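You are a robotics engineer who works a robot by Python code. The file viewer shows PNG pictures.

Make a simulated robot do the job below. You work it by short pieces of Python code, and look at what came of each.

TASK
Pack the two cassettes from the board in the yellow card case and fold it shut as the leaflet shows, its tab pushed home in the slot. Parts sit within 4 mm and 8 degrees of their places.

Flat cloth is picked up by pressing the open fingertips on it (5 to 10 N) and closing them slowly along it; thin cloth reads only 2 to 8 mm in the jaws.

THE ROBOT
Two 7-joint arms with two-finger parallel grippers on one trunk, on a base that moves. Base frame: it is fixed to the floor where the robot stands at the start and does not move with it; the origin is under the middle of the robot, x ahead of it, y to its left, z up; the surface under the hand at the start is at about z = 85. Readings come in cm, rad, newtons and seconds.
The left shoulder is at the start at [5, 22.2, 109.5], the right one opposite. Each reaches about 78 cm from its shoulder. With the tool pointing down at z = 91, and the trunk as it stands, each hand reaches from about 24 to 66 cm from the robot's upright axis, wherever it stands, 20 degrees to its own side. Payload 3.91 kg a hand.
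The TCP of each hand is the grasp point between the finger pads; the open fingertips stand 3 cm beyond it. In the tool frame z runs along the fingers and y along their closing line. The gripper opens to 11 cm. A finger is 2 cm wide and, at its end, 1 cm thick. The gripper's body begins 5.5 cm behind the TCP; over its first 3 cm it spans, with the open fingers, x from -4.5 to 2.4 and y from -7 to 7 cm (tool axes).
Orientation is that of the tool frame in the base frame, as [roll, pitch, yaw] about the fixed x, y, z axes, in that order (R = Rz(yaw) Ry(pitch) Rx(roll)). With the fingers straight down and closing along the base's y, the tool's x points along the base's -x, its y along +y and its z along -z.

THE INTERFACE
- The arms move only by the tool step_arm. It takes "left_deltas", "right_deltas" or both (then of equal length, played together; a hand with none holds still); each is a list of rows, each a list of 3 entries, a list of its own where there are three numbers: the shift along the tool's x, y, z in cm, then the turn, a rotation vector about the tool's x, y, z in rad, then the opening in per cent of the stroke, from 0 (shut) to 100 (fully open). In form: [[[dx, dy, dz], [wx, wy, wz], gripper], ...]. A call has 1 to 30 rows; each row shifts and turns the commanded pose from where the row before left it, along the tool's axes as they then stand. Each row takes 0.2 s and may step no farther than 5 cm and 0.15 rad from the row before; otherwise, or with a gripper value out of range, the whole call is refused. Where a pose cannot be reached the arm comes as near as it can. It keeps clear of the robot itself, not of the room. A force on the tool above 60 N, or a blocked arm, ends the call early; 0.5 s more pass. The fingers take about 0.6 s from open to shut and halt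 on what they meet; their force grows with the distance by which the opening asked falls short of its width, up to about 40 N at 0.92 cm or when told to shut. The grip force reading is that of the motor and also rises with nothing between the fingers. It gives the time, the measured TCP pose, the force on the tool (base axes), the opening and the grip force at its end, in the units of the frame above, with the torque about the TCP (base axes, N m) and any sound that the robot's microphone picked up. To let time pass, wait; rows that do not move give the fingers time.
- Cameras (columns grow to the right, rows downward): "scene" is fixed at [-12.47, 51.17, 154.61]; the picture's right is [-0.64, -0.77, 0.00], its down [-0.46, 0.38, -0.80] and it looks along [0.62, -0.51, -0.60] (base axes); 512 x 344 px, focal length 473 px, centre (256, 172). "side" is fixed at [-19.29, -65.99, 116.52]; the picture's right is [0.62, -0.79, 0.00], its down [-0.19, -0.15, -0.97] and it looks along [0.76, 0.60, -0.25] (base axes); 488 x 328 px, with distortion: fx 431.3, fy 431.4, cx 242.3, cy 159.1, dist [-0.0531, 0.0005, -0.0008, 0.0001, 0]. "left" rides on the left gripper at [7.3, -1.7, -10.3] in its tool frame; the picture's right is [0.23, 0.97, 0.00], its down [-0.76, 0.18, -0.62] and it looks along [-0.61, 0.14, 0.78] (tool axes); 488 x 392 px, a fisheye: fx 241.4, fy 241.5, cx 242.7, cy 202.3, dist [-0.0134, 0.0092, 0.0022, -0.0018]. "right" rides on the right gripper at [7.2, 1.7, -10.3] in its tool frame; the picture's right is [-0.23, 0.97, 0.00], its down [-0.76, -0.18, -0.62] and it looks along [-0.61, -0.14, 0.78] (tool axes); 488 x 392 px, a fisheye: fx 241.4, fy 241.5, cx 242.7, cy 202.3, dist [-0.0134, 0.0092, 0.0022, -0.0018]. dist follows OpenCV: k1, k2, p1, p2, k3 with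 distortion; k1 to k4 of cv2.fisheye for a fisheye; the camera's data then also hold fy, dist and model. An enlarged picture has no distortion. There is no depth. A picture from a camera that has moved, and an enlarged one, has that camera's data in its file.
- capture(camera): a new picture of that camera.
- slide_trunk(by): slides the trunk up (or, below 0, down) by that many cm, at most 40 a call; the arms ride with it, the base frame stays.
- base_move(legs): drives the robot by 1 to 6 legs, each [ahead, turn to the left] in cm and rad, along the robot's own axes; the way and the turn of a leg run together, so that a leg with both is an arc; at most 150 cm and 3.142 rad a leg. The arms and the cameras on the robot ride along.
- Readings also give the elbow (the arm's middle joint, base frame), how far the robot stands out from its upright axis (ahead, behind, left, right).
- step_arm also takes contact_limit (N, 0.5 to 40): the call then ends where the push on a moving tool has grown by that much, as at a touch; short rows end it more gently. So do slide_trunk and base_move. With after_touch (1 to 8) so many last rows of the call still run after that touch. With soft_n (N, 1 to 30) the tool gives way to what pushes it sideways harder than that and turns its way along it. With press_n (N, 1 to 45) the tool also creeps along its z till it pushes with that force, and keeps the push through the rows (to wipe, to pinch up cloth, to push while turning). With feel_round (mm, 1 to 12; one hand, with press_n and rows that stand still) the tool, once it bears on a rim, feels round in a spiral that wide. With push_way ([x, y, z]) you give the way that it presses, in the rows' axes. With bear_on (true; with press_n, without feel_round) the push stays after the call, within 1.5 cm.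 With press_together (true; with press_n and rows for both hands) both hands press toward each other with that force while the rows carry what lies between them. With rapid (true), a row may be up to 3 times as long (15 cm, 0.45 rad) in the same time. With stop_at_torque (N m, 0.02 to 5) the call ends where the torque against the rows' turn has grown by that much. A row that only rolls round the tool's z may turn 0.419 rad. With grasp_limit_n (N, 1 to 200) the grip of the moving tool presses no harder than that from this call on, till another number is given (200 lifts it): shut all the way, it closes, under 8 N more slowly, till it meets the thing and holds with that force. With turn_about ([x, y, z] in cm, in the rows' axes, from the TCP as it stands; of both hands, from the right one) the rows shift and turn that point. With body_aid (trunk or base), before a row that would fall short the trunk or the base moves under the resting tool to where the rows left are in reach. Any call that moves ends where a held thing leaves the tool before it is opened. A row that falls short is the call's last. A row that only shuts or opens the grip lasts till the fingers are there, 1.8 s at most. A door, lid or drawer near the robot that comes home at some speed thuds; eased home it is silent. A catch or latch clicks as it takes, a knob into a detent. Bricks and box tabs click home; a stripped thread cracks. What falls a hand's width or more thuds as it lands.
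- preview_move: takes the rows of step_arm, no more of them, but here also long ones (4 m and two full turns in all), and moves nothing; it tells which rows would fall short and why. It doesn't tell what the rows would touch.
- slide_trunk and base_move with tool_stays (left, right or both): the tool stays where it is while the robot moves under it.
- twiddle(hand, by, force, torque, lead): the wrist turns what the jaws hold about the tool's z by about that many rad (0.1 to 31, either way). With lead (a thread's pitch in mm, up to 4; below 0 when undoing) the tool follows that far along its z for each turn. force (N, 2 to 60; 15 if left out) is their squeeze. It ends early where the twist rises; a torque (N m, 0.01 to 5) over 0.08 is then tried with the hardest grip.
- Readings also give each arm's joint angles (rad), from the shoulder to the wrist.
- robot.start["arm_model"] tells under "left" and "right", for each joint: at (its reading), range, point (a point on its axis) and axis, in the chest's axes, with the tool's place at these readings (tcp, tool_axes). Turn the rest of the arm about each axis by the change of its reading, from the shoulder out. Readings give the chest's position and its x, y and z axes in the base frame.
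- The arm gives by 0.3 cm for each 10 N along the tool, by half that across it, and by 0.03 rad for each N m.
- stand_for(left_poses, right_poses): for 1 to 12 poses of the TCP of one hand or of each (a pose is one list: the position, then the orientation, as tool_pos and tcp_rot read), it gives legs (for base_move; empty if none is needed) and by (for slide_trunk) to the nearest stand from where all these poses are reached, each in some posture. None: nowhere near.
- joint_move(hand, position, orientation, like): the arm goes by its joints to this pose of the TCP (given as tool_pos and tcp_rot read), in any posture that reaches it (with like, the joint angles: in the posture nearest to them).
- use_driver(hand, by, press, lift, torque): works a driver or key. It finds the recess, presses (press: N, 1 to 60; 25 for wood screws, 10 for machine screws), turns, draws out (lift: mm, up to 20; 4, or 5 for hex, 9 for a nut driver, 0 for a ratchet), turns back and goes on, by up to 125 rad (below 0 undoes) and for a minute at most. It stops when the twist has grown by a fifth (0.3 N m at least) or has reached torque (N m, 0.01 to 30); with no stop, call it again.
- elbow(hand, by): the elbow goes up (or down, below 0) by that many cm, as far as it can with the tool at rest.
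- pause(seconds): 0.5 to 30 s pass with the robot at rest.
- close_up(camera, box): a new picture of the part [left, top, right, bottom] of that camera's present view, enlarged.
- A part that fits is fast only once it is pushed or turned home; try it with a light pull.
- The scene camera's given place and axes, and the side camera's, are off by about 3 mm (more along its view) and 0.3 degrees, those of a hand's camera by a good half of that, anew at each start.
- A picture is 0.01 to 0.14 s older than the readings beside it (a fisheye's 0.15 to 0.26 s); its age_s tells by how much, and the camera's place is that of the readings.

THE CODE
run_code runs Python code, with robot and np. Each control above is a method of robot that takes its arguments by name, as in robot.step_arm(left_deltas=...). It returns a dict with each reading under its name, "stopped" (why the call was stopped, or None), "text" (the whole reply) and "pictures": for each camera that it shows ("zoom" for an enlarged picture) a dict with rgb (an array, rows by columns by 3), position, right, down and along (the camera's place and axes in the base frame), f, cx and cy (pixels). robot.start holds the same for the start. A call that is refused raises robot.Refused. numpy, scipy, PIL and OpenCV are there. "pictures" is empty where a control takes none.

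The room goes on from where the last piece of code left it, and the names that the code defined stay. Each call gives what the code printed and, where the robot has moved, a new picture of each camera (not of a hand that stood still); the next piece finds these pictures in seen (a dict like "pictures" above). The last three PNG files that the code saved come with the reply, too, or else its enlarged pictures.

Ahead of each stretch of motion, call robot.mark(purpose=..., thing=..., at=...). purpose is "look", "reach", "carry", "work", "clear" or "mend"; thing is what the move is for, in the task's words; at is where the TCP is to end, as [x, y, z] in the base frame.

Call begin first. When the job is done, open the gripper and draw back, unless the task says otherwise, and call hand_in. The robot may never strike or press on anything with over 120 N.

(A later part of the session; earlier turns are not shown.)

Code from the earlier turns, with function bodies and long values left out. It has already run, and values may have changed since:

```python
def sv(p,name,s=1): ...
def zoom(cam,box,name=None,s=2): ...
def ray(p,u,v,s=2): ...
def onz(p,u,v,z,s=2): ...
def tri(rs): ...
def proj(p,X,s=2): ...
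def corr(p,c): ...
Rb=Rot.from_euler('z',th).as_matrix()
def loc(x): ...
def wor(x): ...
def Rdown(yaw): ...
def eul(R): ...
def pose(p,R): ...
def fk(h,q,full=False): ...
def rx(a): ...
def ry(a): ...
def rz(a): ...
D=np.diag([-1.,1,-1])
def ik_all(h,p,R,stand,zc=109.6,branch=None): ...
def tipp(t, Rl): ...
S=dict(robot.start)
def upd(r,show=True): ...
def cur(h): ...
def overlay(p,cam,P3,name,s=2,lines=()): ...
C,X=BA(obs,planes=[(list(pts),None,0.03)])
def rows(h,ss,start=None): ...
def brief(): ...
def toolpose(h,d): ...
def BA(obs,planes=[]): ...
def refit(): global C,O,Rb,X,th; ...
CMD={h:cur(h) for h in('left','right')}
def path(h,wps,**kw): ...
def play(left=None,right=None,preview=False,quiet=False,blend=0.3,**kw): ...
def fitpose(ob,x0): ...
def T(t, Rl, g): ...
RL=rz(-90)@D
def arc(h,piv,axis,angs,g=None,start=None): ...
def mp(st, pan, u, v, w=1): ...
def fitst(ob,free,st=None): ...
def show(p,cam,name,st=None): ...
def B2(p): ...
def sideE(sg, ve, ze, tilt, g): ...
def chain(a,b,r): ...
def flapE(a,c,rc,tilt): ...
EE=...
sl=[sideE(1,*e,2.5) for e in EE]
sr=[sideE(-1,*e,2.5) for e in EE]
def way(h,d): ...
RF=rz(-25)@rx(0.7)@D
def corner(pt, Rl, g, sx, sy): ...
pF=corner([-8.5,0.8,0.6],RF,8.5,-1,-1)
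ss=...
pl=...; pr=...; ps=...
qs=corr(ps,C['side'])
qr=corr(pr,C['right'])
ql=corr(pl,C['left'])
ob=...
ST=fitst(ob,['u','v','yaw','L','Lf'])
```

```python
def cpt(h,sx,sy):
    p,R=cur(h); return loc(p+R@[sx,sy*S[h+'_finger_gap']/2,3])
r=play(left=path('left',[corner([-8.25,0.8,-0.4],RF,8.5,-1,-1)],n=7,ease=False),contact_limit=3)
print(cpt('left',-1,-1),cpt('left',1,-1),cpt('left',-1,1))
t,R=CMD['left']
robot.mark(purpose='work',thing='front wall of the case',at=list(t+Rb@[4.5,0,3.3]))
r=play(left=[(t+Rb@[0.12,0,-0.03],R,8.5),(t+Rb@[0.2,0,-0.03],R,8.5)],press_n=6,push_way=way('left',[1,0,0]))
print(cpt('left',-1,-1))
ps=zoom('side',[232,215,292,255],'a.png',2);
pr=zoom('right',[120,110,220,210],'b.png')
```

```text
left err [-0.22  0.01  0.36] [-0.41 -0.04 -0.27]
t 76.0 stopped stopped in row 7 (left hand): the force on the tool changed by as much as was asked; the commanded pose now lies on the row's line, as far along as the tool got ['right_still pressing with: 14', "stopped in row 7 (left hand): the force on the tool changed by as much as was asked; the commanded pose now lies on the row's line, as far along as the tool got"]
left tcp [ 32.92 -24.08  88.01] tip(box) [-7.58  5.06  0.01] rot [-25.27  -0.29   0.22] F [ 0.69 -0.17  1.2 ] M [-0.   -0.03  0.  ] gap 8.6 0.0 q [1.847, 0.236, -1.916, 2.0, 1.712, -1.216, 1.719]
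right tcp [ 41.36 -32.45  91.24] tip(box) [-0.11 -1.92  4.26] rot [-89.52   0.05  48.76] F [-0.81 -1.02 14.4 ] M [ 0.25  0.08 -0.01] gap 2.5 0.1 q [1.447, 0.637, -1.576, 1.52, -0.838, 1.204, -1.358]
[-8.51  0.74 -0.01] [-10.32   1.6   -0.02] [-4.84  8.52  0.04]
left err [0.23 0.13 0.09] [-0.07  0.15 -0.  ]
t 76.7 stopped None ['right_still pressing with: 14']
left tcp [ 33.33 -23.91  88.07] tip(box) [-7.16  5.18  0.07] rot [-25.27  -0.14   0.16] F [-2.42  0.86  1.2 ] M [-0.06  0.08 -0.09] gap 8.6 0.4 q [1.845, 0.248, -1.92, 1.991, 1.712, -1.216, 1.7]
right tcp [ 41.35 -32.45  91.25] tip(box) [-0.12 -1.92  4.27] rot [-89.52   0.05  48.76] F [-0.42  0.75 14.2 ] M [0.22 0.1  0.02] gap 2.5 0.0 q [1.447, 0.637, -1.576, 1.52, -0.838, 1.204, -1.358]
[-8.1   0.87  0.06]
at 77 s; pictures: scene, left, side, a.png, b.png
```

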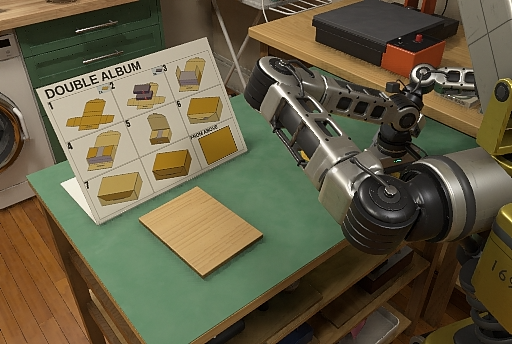

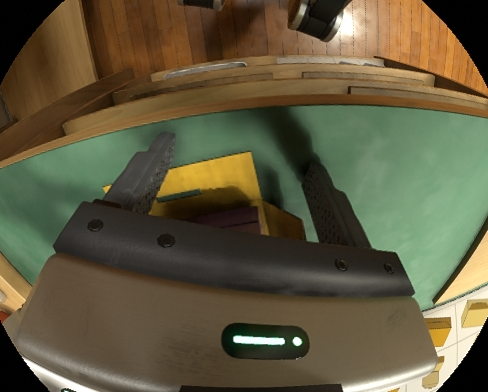

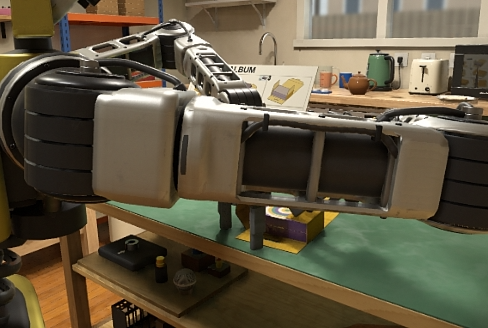

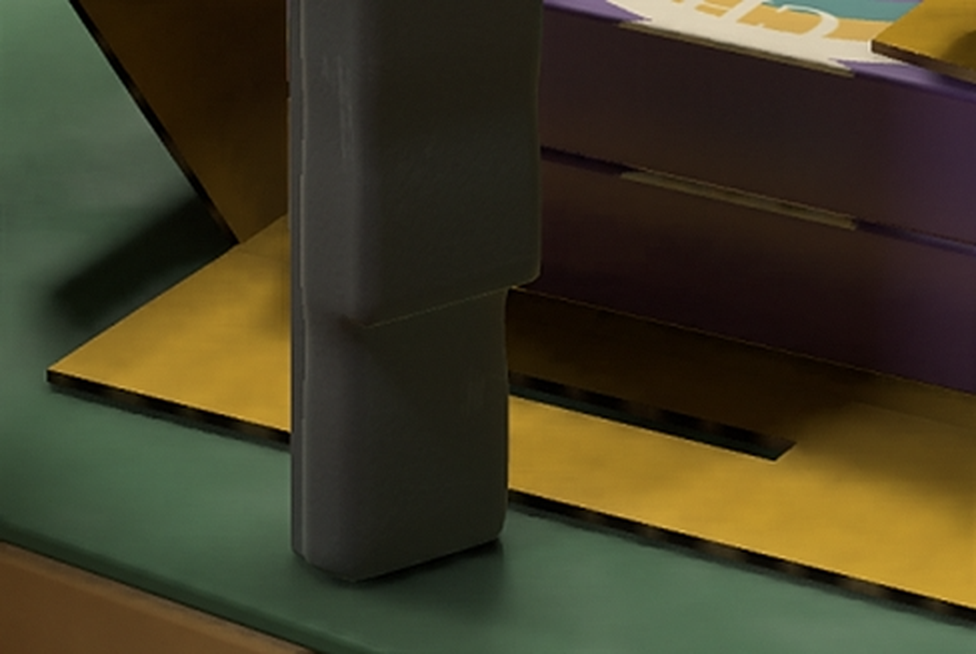

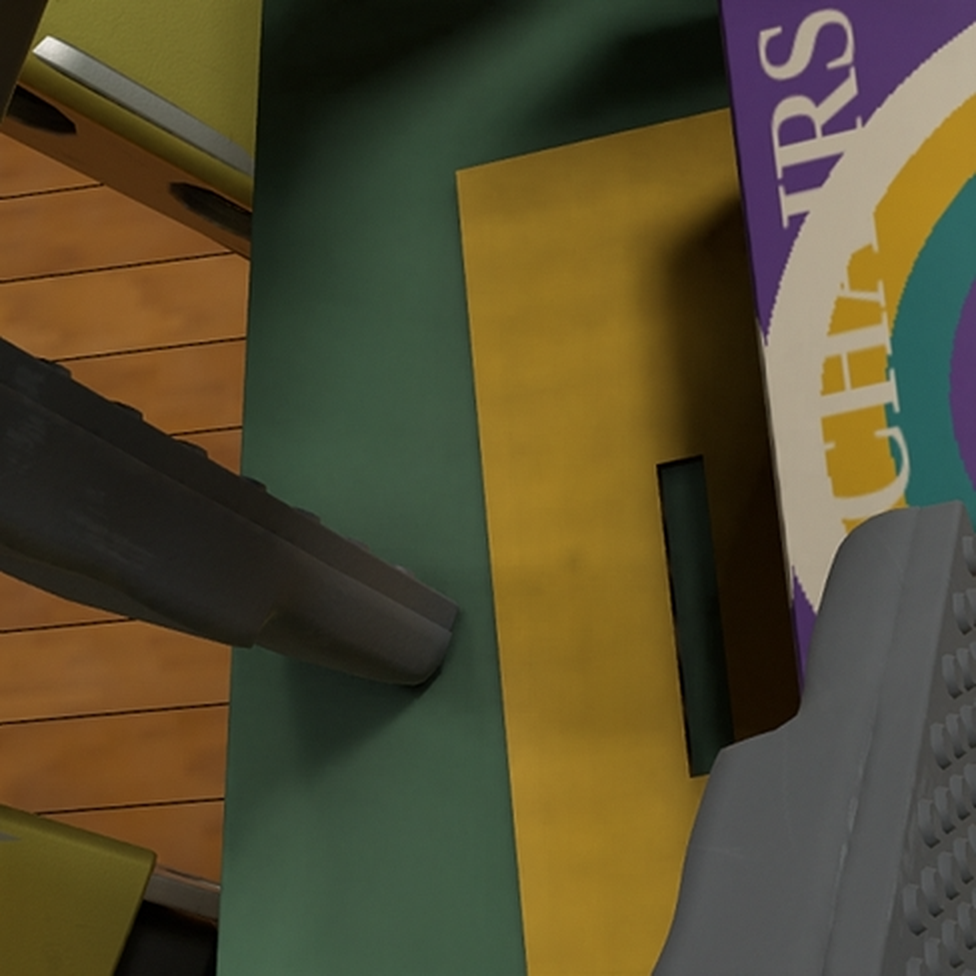

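```python
t,R=CMD['left']
r=play(left=[(t+Rb@[d,0,0],R,8.5) for d in(0.08,0.15,0.15,0.15,0.15)],press_n=6,push_way=way('left',[1,0,0]))
print(cpt('left',-1,-1))
ps=zoom('side',[232,215,292,255],'a.png',2);
pr=zoom('right',[120,110,220,210],'b.png')
```

```text
left err [ 0.27 -0.03 -0.06] [ 0.22  0.11 -0.29]
t 77.9 stopped None ['right_still pressing with: 14']
left tcp [ 33.75 -23.89  88.01] tip(box) [-6.75  5.17  0.01] rot [-25.56  -0.06   0.39] F [-6.27  0.58  0.9 ] M [-0.06  0.19 -0.25] gap 8.65 0.9 q [1.841, 0.251, -1.92, 1.979, 1.717, -1.223, 1.677]
right tcp [ 41.32 -32.45  91.25] tip(box) [-0.14 -1.92  4.27] rot [-89.52  -0.    48.76] F [ 0.43  0.26 13.4 ] M [ 0.19  0.09 -0.02] gap 2.5 0.0 q [1.447, 0.637, -1.576, 1.52, -0.838, 1.204, -1.358]
[-7.71  0.84 -0.02]
at 78 s; pictures: scene, left, side, a.png, b.png
```

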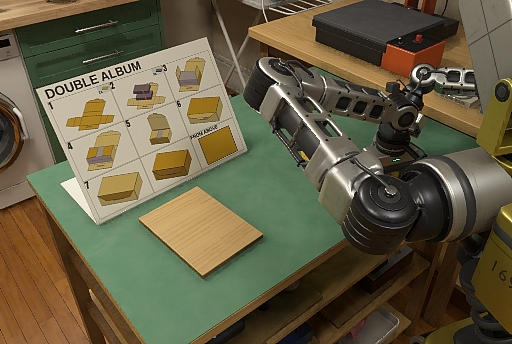

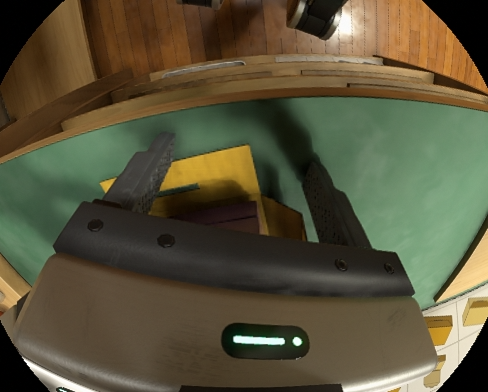

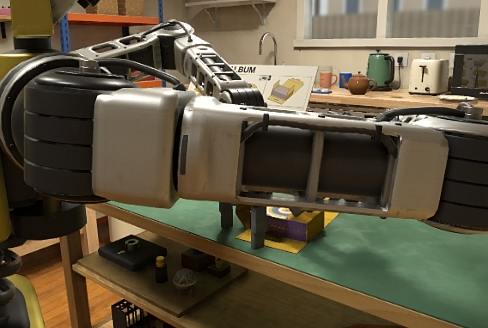

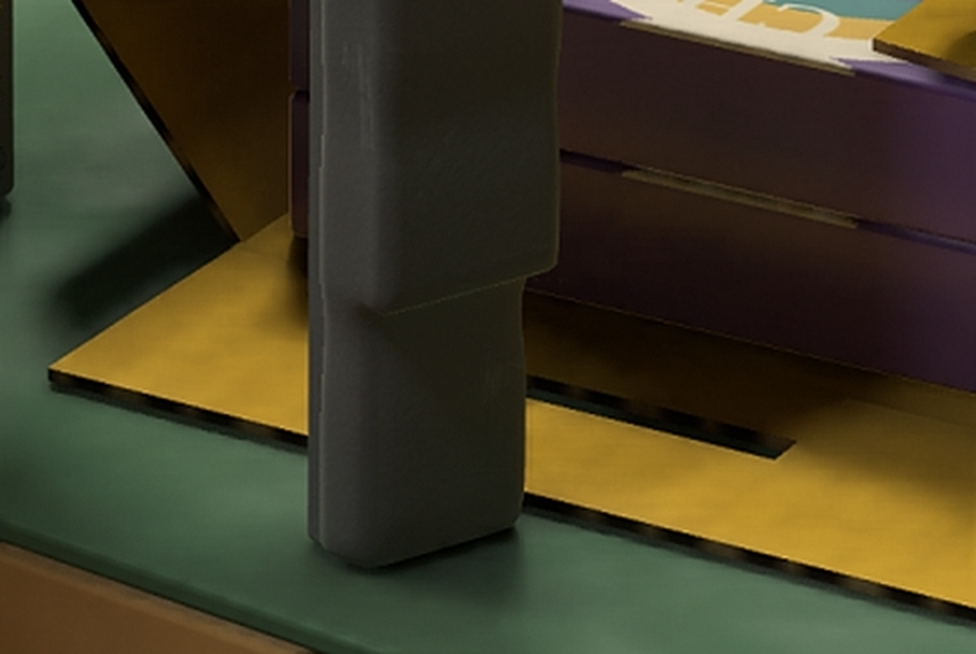

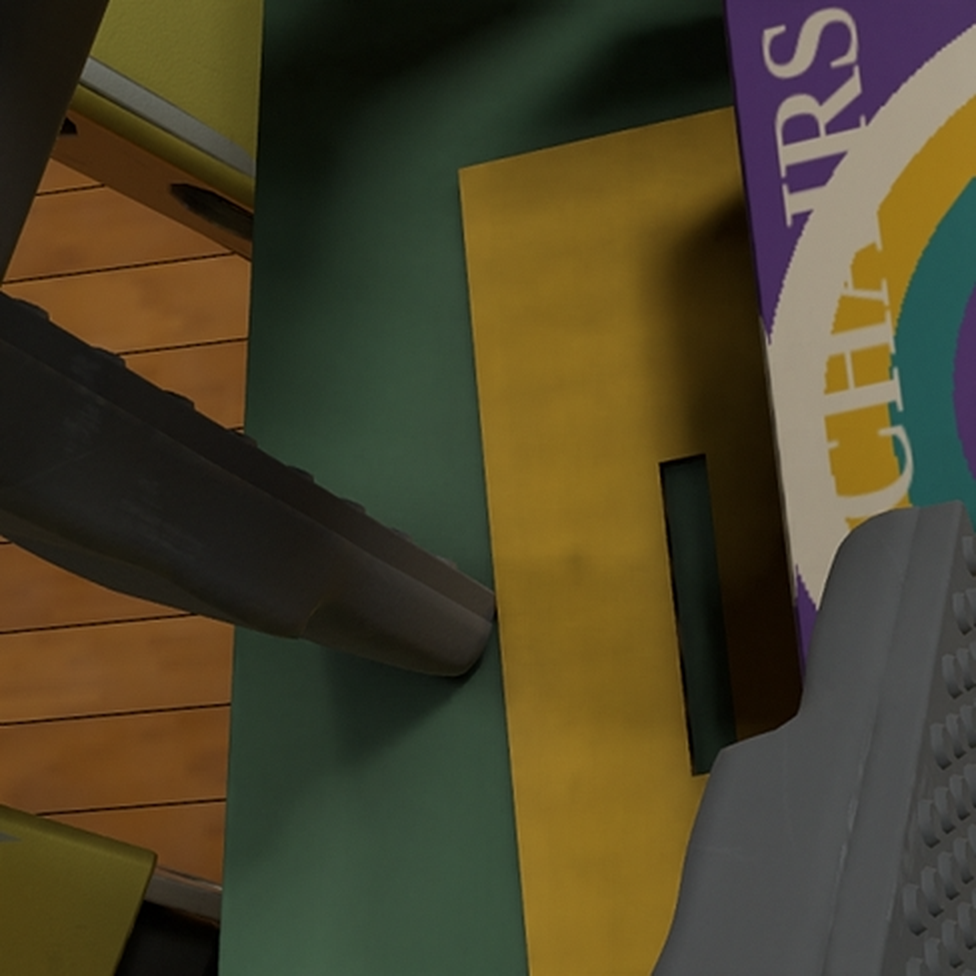

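```python
def frontarc(a0,angs,wy,n=6):
    t,R=CMD['left']; f=lambda a:np.array([-3.8*np.cos(np.radians(a)),0,3.8*np.sin(np.radians(a))])
    return play(left=[(t+Rb@(f(a)-f(a0)),R,8.5) for a in angs],press_n=n,push_way=way('left',-f(wy)))
r=frontarc(0,[3,8,14,20,25,28],12)
print(cpt('left',-1,-1))
ps=zoom('side',[232,210,292,250],'a.png',2);
pr=zoom('right',[120,110,220,210],'b.png')
```

```text
left err [ 0.19  0.   -0.07] [ 0.16 -0.06  0.11]
t 79.5 stopped None ['right_still pressing with: 14']
left tcp [ 34.38 -23.82  89.72] tip(box) [-6.11  5.18  1.72] rot [-25.45  -0.13   0.55] F [-4.02  0.94  0.4 ] M [-0.    0.14 -0.17] gap 8.64 0.3 q [1.869, 0.272, -1.888, 1.976, 1.758, -1.258, 1.651]
right tcp [ 41.35 -32.45  91.24] tip(box) [-0.11 -1.92  4.26] rot [-89.52  -0.    48.76] F [ 0.37  0.66 13.9 ] M [ 0.22  0.09 -0.03] gap 2.5 0.0 q [1.447, 0.637, -1.576, 1.52, -0.838, 1.203, -1.358]
[-7.06  0.85  1.68]
at 80 s; pictures: scene, left, side, a.png, b.png
```

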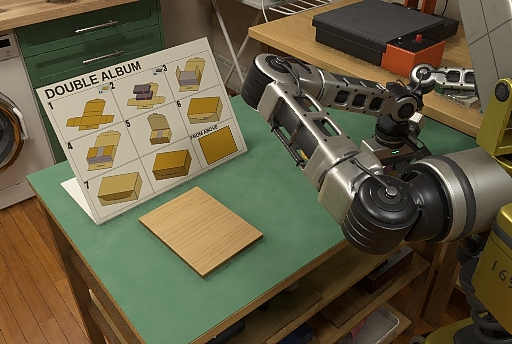

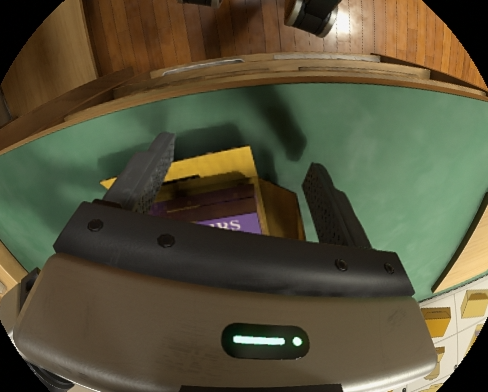

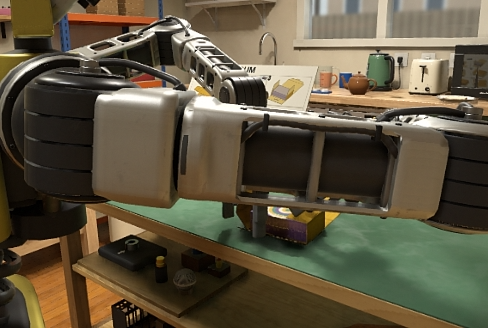

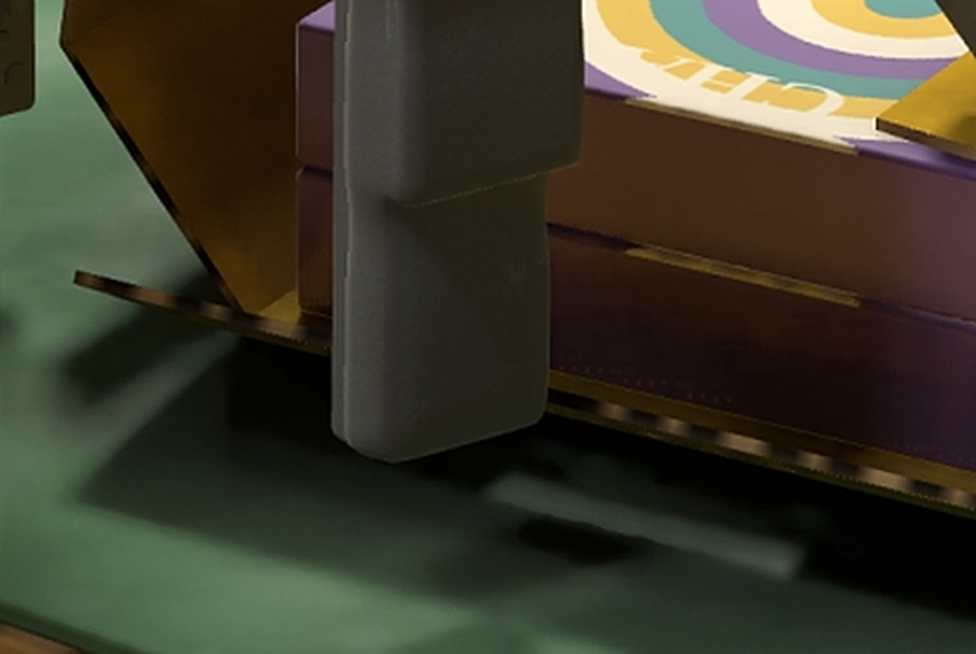

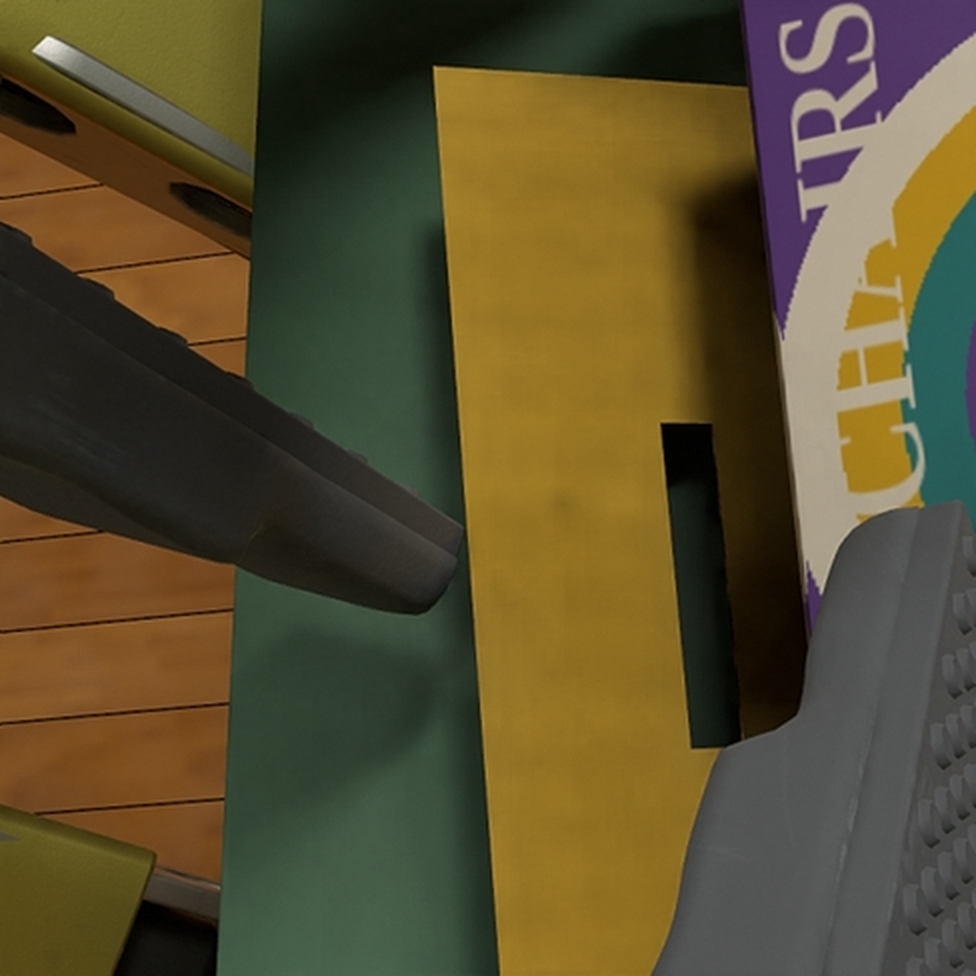

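```python
r=frontarc(27,[31,37,44,51,57,60],42,3.5)
print(cpt('left',-1,-1))
ps=zoom('side',[232,205,312,258],'a.png',2);
pr=zoom('right',[120,100,230,210],'b.png')
```

```text
left err [ 0.11 -0.02  0.13] [ 0.07 -0.33  0.34]
t 81.0 stopped None ['right_still pressing with: 14']
left tcp [ 35.97 -23.67  91.42] tip(box) [-4.5   5.16  3.42] rot [-25.1   -0.46   0.58] F [-1.09  0.12 -0.7 ] M [ 0.02  0.02 -0.05] gap 8.63 0.1 q [1.888, 0.302, -1.868, 1.944, 1.791, -1.295, 1.593]
right tcp [ 41.35 -32.45  91.24] tip(box) [-0.12 -1.92  4.26] rot [-89.52   0.05  48.76] F [ 0.51 -0.86 13.7 ] M [0.23 0.09 0.01] gap 2.5 0.0 q [1.447, 0.637, -1.576, 1.52, -0.838, 1.204, -1.358]
[-5.42  0.83  3.37]
at 81 s; pictures: scene, left, side, a.png, b.png
```

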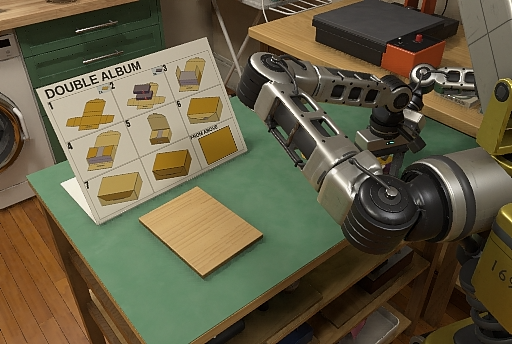

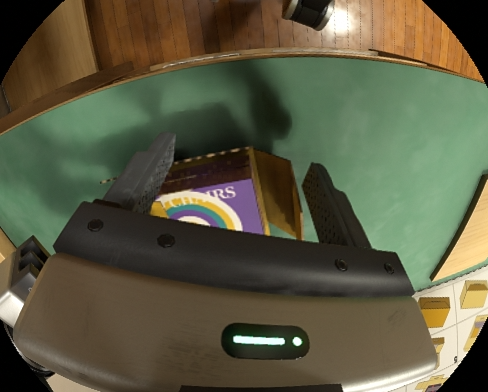

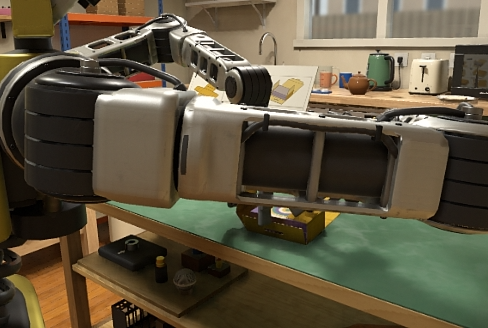

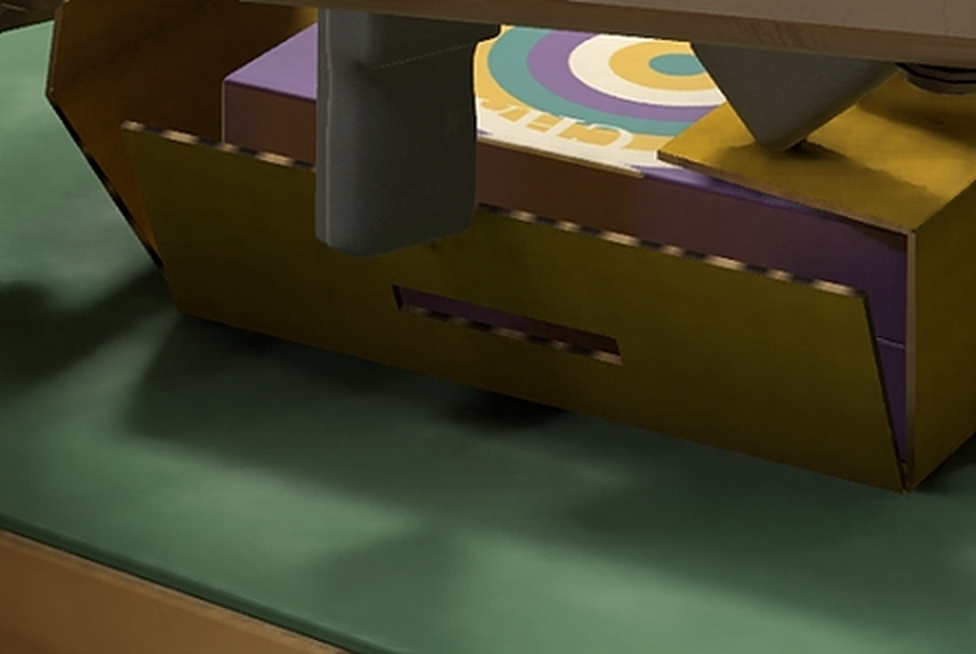

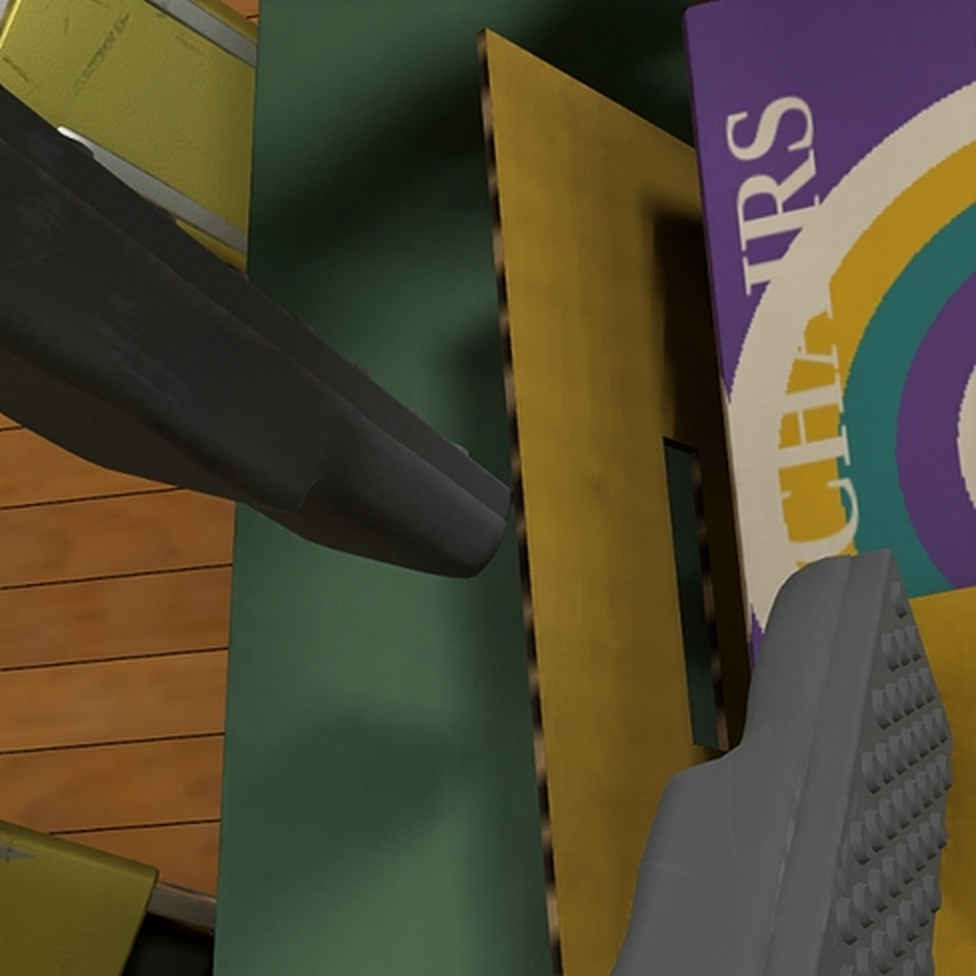

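```python
t,R=CMD['left']
r=play(left=[(t+Rb@[d,0,-0.03*d],R,8.5) for d in(0.3,0.65,1.0,1.25,1.42)],contact_limit=3.5,blend=0)
print(cpt('left',-1,-1))
ps=zoom('side',[232,205,312,258],'a.png',2);
pr=zoom('right',[110,20,380,250],'b.png')
pr2=zoom('right',[340,60,470,210],'c.png')
```

```text
left err [ 0.17 -0.09 -0.12] [-0.09  0.09  0.11]
t 83.0 stopped None ['right_still pressing with: 14']
left tcp [ 37.56 -23.59  91.26] tip(box) [-2.91  5.06  3.26] rot [-24.99  -0.36   0.5 ] F [-1.13 -0.18  1.2 ] M [ 0.    0.04 -0.05] gap 8.63 0.4 q [1.878, 0.325, -1.873, 1.909, 1.787, -1.302, 1.539]
right tcp [ 41.35 -32.45  91.24] tip(box) [-0.12 -1.92  4.26] rot [-89.52   0.05  48.76] F [ 0.01  0.1  14.2 ] M [ 0.26  0.05 -0.02] gap 2.5 0.2 q [1.447, 0.637, -1.576, 1.52, -0.838, 1.204, -1.358]
[-3.83  0.73  3.22]
at 83 s; pictures: scene, left, side, a.png, b.png, c.png
```

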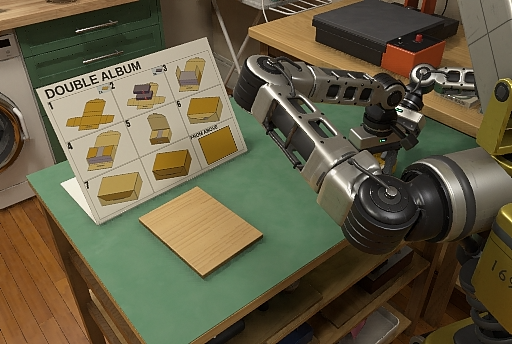

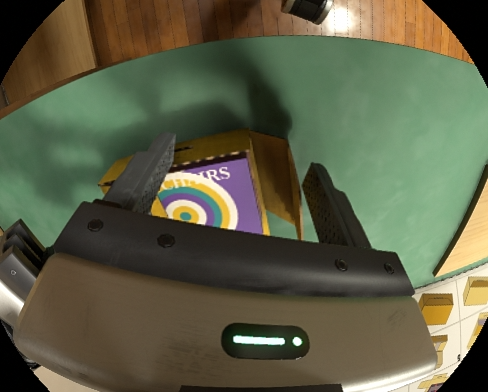

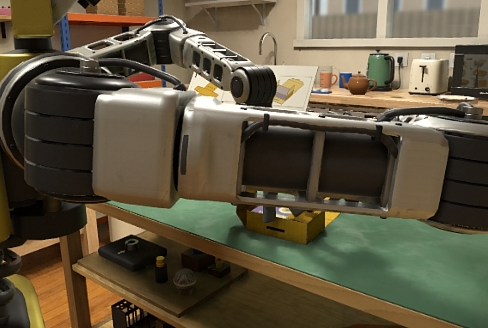

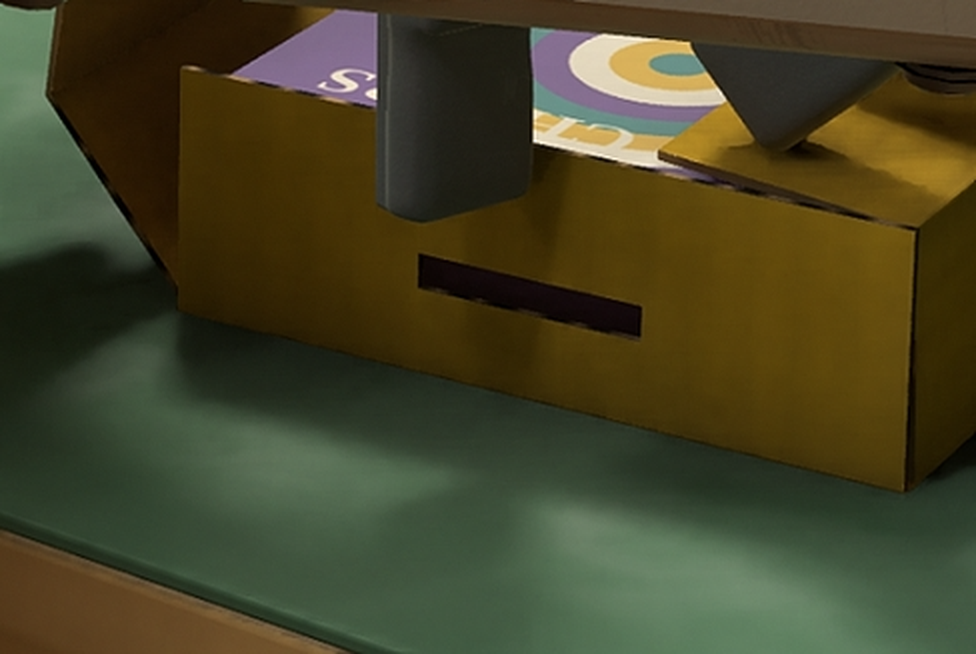

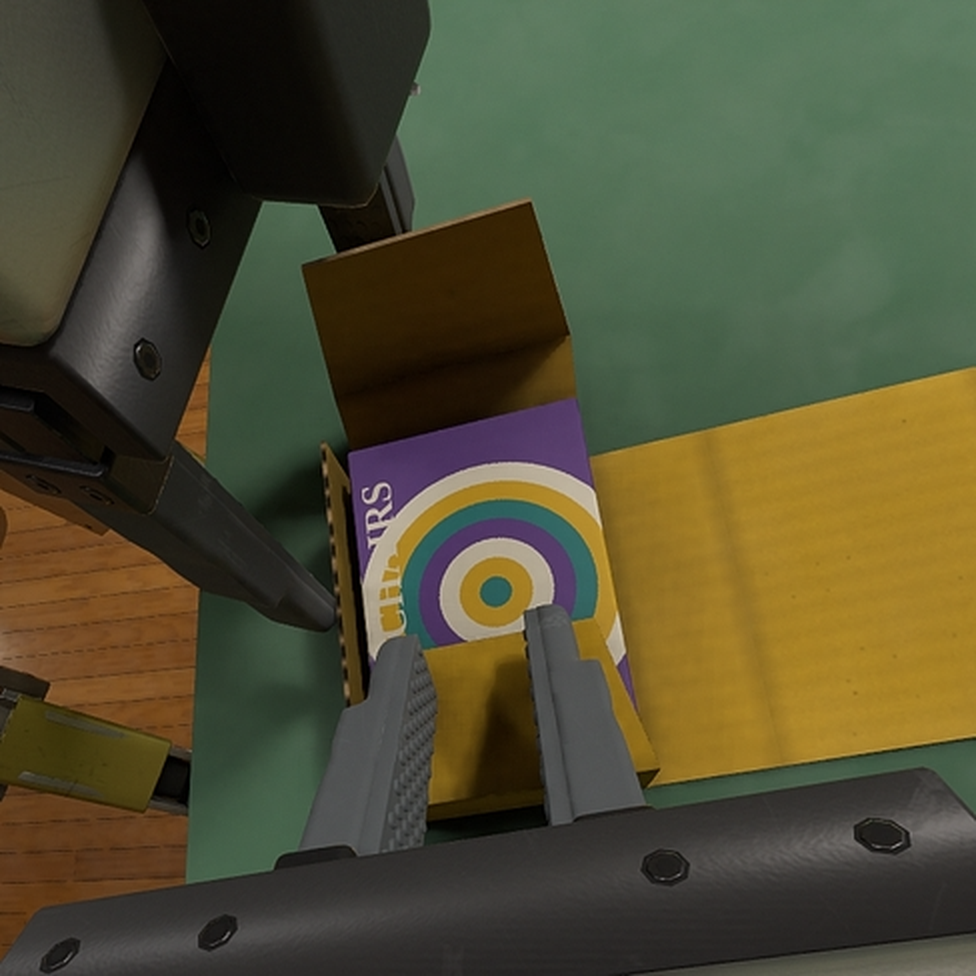

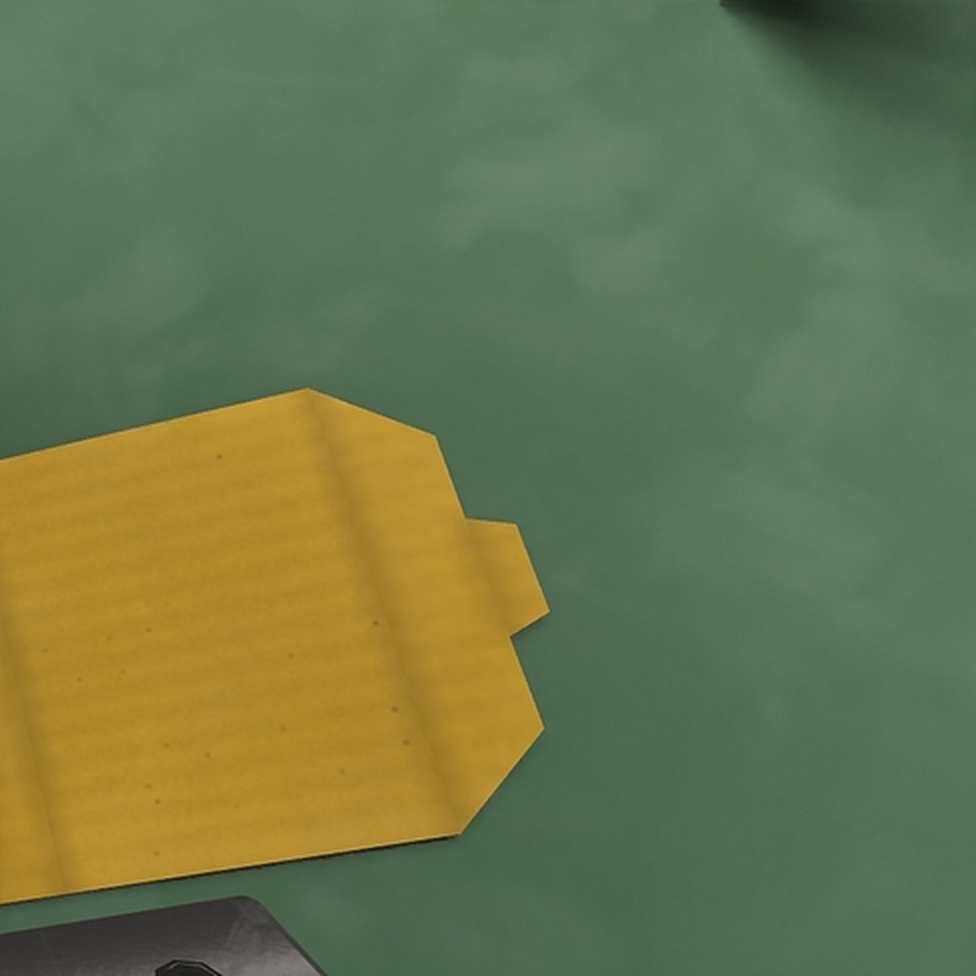

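```python
qs=corr(ps,C['side']); qr=corr(pr,C['right']); qr2=corr(pr2,C['right'])
ST.update(F=90)
ob=[(qs,('F',-7.69,5.69,-1),(180,69)),(qs,('F',-7.69,-5.69,-1),(916,229)),(qs,('F',-3.85,5.69,-1),(177,309)),(qs,('F',-3.85,-5.69,-1),(903,491)),(qs,('L',-3.8,9.4,-1),(47,93)),
(qr,('Lf',-2.92,13.51),(302,268)),(qr,('Lf',2.92,13.51),(531,204)),(qr,('L',3.8,9.4),(570,334)),
(qr2,('lid',16.02,5.69),(309,389)),(qr2,('lid',16.02,-5.69),(460,834)),(qr2,('lip',18.2,3.73),(435,436)),(qr2,('lip',18.2,-3.73),(544,728)),(qr2,('tab',19.1,1.07),(516,524)),(qr2,('tab',19.1,-1.07),(550,611))]
ST=fitst(ob,['u','v','yaw','L','Lf','F']); te=mp(ST,'tab',19.1,0); print(te)
RT=ry(1.7)@rz(-90+ST['yaw'])@D
def padc(pt,Rl,g,sy): return T(np.array(pt)-Rl@[0,sy*g/2,0],Rl,g)
pT=padc([te[0]+0.6,te[1],0.6],RT,9,1)
ss=path('left',[T([-4.2,5.6,3.5],RF,8.5),T([-5.7,6,4.0],RF,8.5)],n=3,ease=False)
ss+=path('left',[T([-5.5,6.5,9.5],rz(-32)@D,8.5),T([9,6.5,9.5],rz(-75)@D,9),T([14.5,2,5],RT,9),pT],rnd=0.6,start=ss[-1])
if play(left=ss,preview=True):
    upd(robot.pause(seconds=4),False); brief()
    robot.mark(purpose='reach',thing='tab of the case',at=list(pT[0]))
    r=play(left=ss,blend=0.15)
    ps=zoom('side',[232,205,312,258],'a.png',2);
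    pr2=zoom('right',[340,60,470,210],'b.png')
    pl=zoom('left',[200,80,360,240]); show(pl,'left','c.png')
```

```text
{'u': 0.07, 'v': 0.13, 'yaw': 0.1, 'L': 50.1, 'Lf': 36.9, 'F': 86.65} res [-6. -5. -5. -7.  7. -2.  7. -8. -2. -3.  5.  2.  0. -2.  1.  5. -4.  5.  3. -2. -6.  3. -1.  1. -4.  4. -4.  0.]
[19.17  0.16  0.07]
every row is in reach
left tcp [ 37.56 -23.6   91.26] tip(box) [-2.91  5.05  3.26] rot [-24.99  -0.36   0.5 ] F [-1.05  0.52  0.5 ] M [ 0.    0.03 -0.06] gap 8.63 0.2 q [1.878, 0.325, -1.873, 1.908, 1.787, -1.304, 1.541]
right tcp [ 41.36 -32.45  91.24] tip(box) [-0.11 -1.92  4.26] rot [-89.52   0.05  48.76] F [ 0.41  0.96 14.  ] M [0.2  0.08 0.02] gap 2.5 0.1 q [1.447, 0.637, -1.576, 1.52, -0.838, 1.204, -1.358]
left err [ 0.07 -0.08 -0.2 ] [ 0.04  0.12 -0.  ]
t 90.9 stopped None ['right_still pressing with: 14']
left tcp [ 56.35 -26.55  88.53] tip(box) [15.34  0.08  0.53] rot [-89.9    1.81   0.05] F [ 0.12 -0.72  0.3 ] M [-0.02  0.    0.01] gap 8.91 0.1 q [1.621, 0.199, -1.752, 1.028, 1.735, -1.459, -0.284]
right tcp [ 41.36 -32.45  91.24] tip(box) [-0.11 -1.92  4.26] rot [-89.52   0.05  48.76] F [-0.08  1.12 14.2 ] M [ 0.22  0.05 -0.01] gap 2.5 0.2 q [1.445, 0.637, -1.576, 1.52, -0.838, 1.203, -1.36]
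at 91 s; pictures: scene, left, side, a.png, b.png, c.png
```

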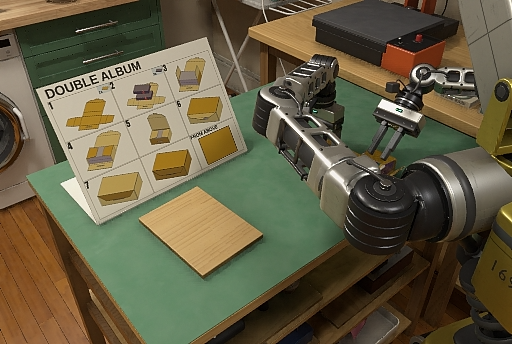

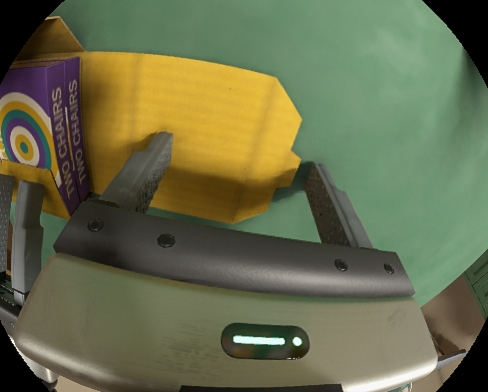

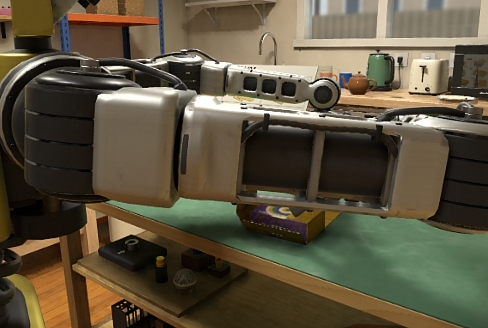

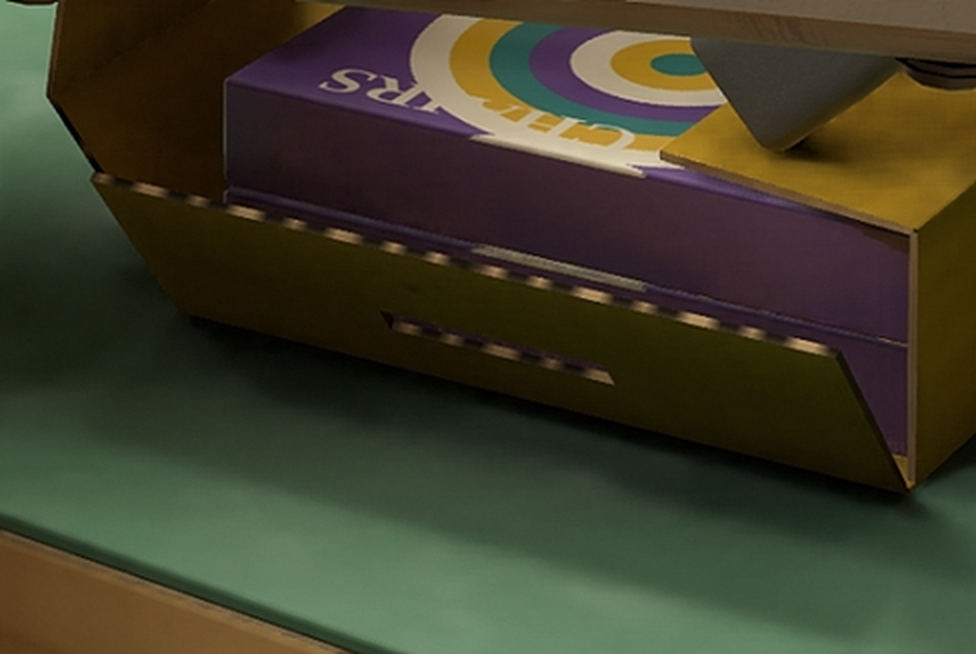

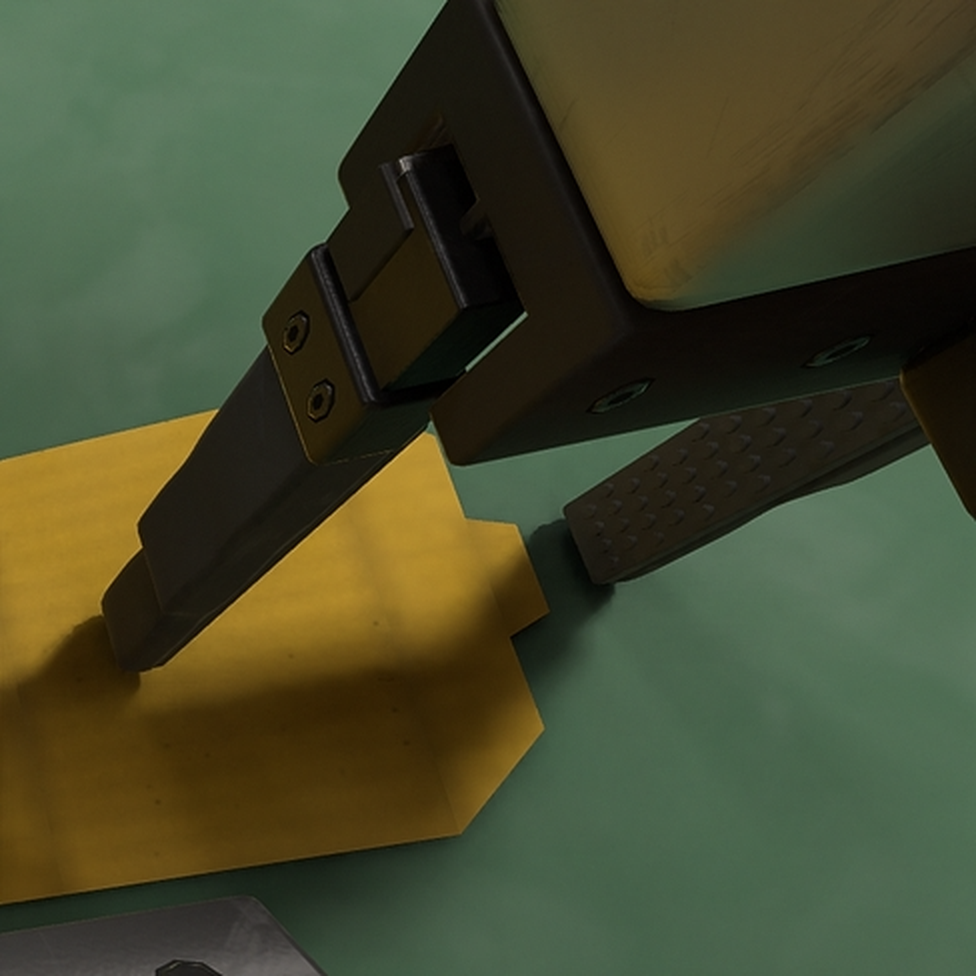

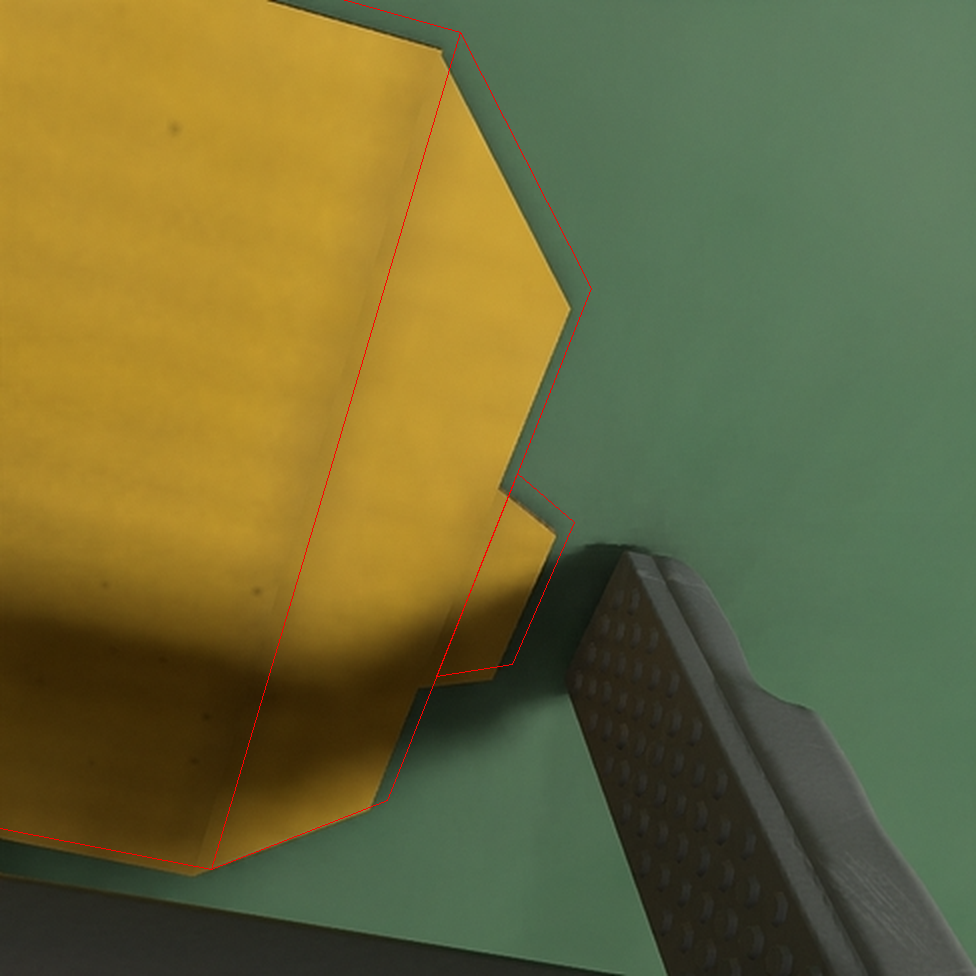

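```python
qs=corr(ps,C['side']); ql=corr(pl,C['left'])
s_=fitst([(qs,('F',-7.69,5.69,-1),(90,178)),(qs,('F',-7.69,-5.69,-1),(835,355)),(qs,('F',-3.85,5.69,-1),(183,312)),(qs,('F',-3.85,-5.69,-1),(908,493))],['v','z','F']); ST['F']=s_['F']
print(loc(onz(ql,556,537,85.07)),loc(onz(ql,493,680,85.07)),cpt('left',0,1))
r=play(left=path('left',[padc([19.22,-0.05,-0.4],RT,9,1)],n=7,ease=False),contact_limit=3)
print(cpt('left',0,1),cpt('left',0,-1))
t,R=CMD['left']
robot.mark(purpose='work',thing='tab of the case',at=list(t+Rb@[-1.9,0,0.5]))
r=play(left=[(t+Rb@[-d,0,-0.02],R,9) for d in(0.04,0.06,0.06,0.06,0.06,0.06)],press_n=4,push_way=way('left',[-1,0,0]))
print(cpt('left',0,1),cpt('left',0,-1))
pr2=zoom('right',[385,95,465,165],'b.png')
pl=zoom('left',[250,120,340,210],'c.png')
```

```text
{'v': 0.19, 'z': -0.11, 'F': 50.15} res [ 0.  3.  2. -2. -1.  2. -1. -3.]
[19.03  0.99  0.07] [19.02 -1.21  0.07] [19.79  0.09  0.39]
left err [0.54 0.13 0.52] [-0.01  0.05  0.17]
t 92.5 stopped stopped in row 5 (left hand): the force on the tool changed by as much as was asked; the commanded pose now lies on the row's line, as far along as the tool got ['right_still pressing with: 14', "stopped in row 5 (left hand): the force on the tool changed by as much as was asked; the commanded pose now lies on the row's line, as far along as the tool got"]
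left tcp [ 56.27 -26.56  88.25] tip(box) [15.26  0.08  0.25] rot [-89.73   1.75  -0.01] F [-0.2   0.02  1.  ] M [-0.   -0.1   0.05] gap 8.91 0.2 q [1.628, 0.194, -1.784, 1.035, 1.754, -1.436, -0.278]
right tcp [ 41.35 -32.45  91.24] tip(box) [-0.12 -1.92  4.26] rot [-89.52   0.05  48.76] F [ 0.53 -0.66 14.1 ] M [0.26 0.07 0.  ] gap 2.5 0.0 q [1.445, 0.637, -1.576, 1.52, -0.838, 1.203, -1.36]
[19.71  0.1   0.12] [10.81  0.06  0.39]
left err [-0.38 -0.11 -0.09] [-0.11 -0.01 -0.06]
t 93.8 stopped None ['right_still pressing with: 14']
left tcp [ 55.84 -26.72  88.14] tip(box) [14.81 -0.04  0.14] rot [-89.79   1.75  -0.12] F [ 1.22 -0.84  1.3 ] M [-0.05 -0.17 -0.04] gap 8.93 0.7 q [1.63, 0.201, -1.784, 1.061, 1.751, -1.433, -0.26]
right tcp [ 41.36 -32.45  91.24] tip(box) [-0.11 -1.92  4.26] rot [-89.52   0.05  48.76] F [-0.23 -0.28 14.2 ] M [0.23 0.11 0.01] gap 2.5 0.1 q [1.445, 0.637, -1.576, 1.52, -0.838, 1.203, -1.36]
[19.28 -0.03  0.  ] [10.35 -0.06  0.28]
at 94 s; pictures: scene, left, side, b.png, c.png
```

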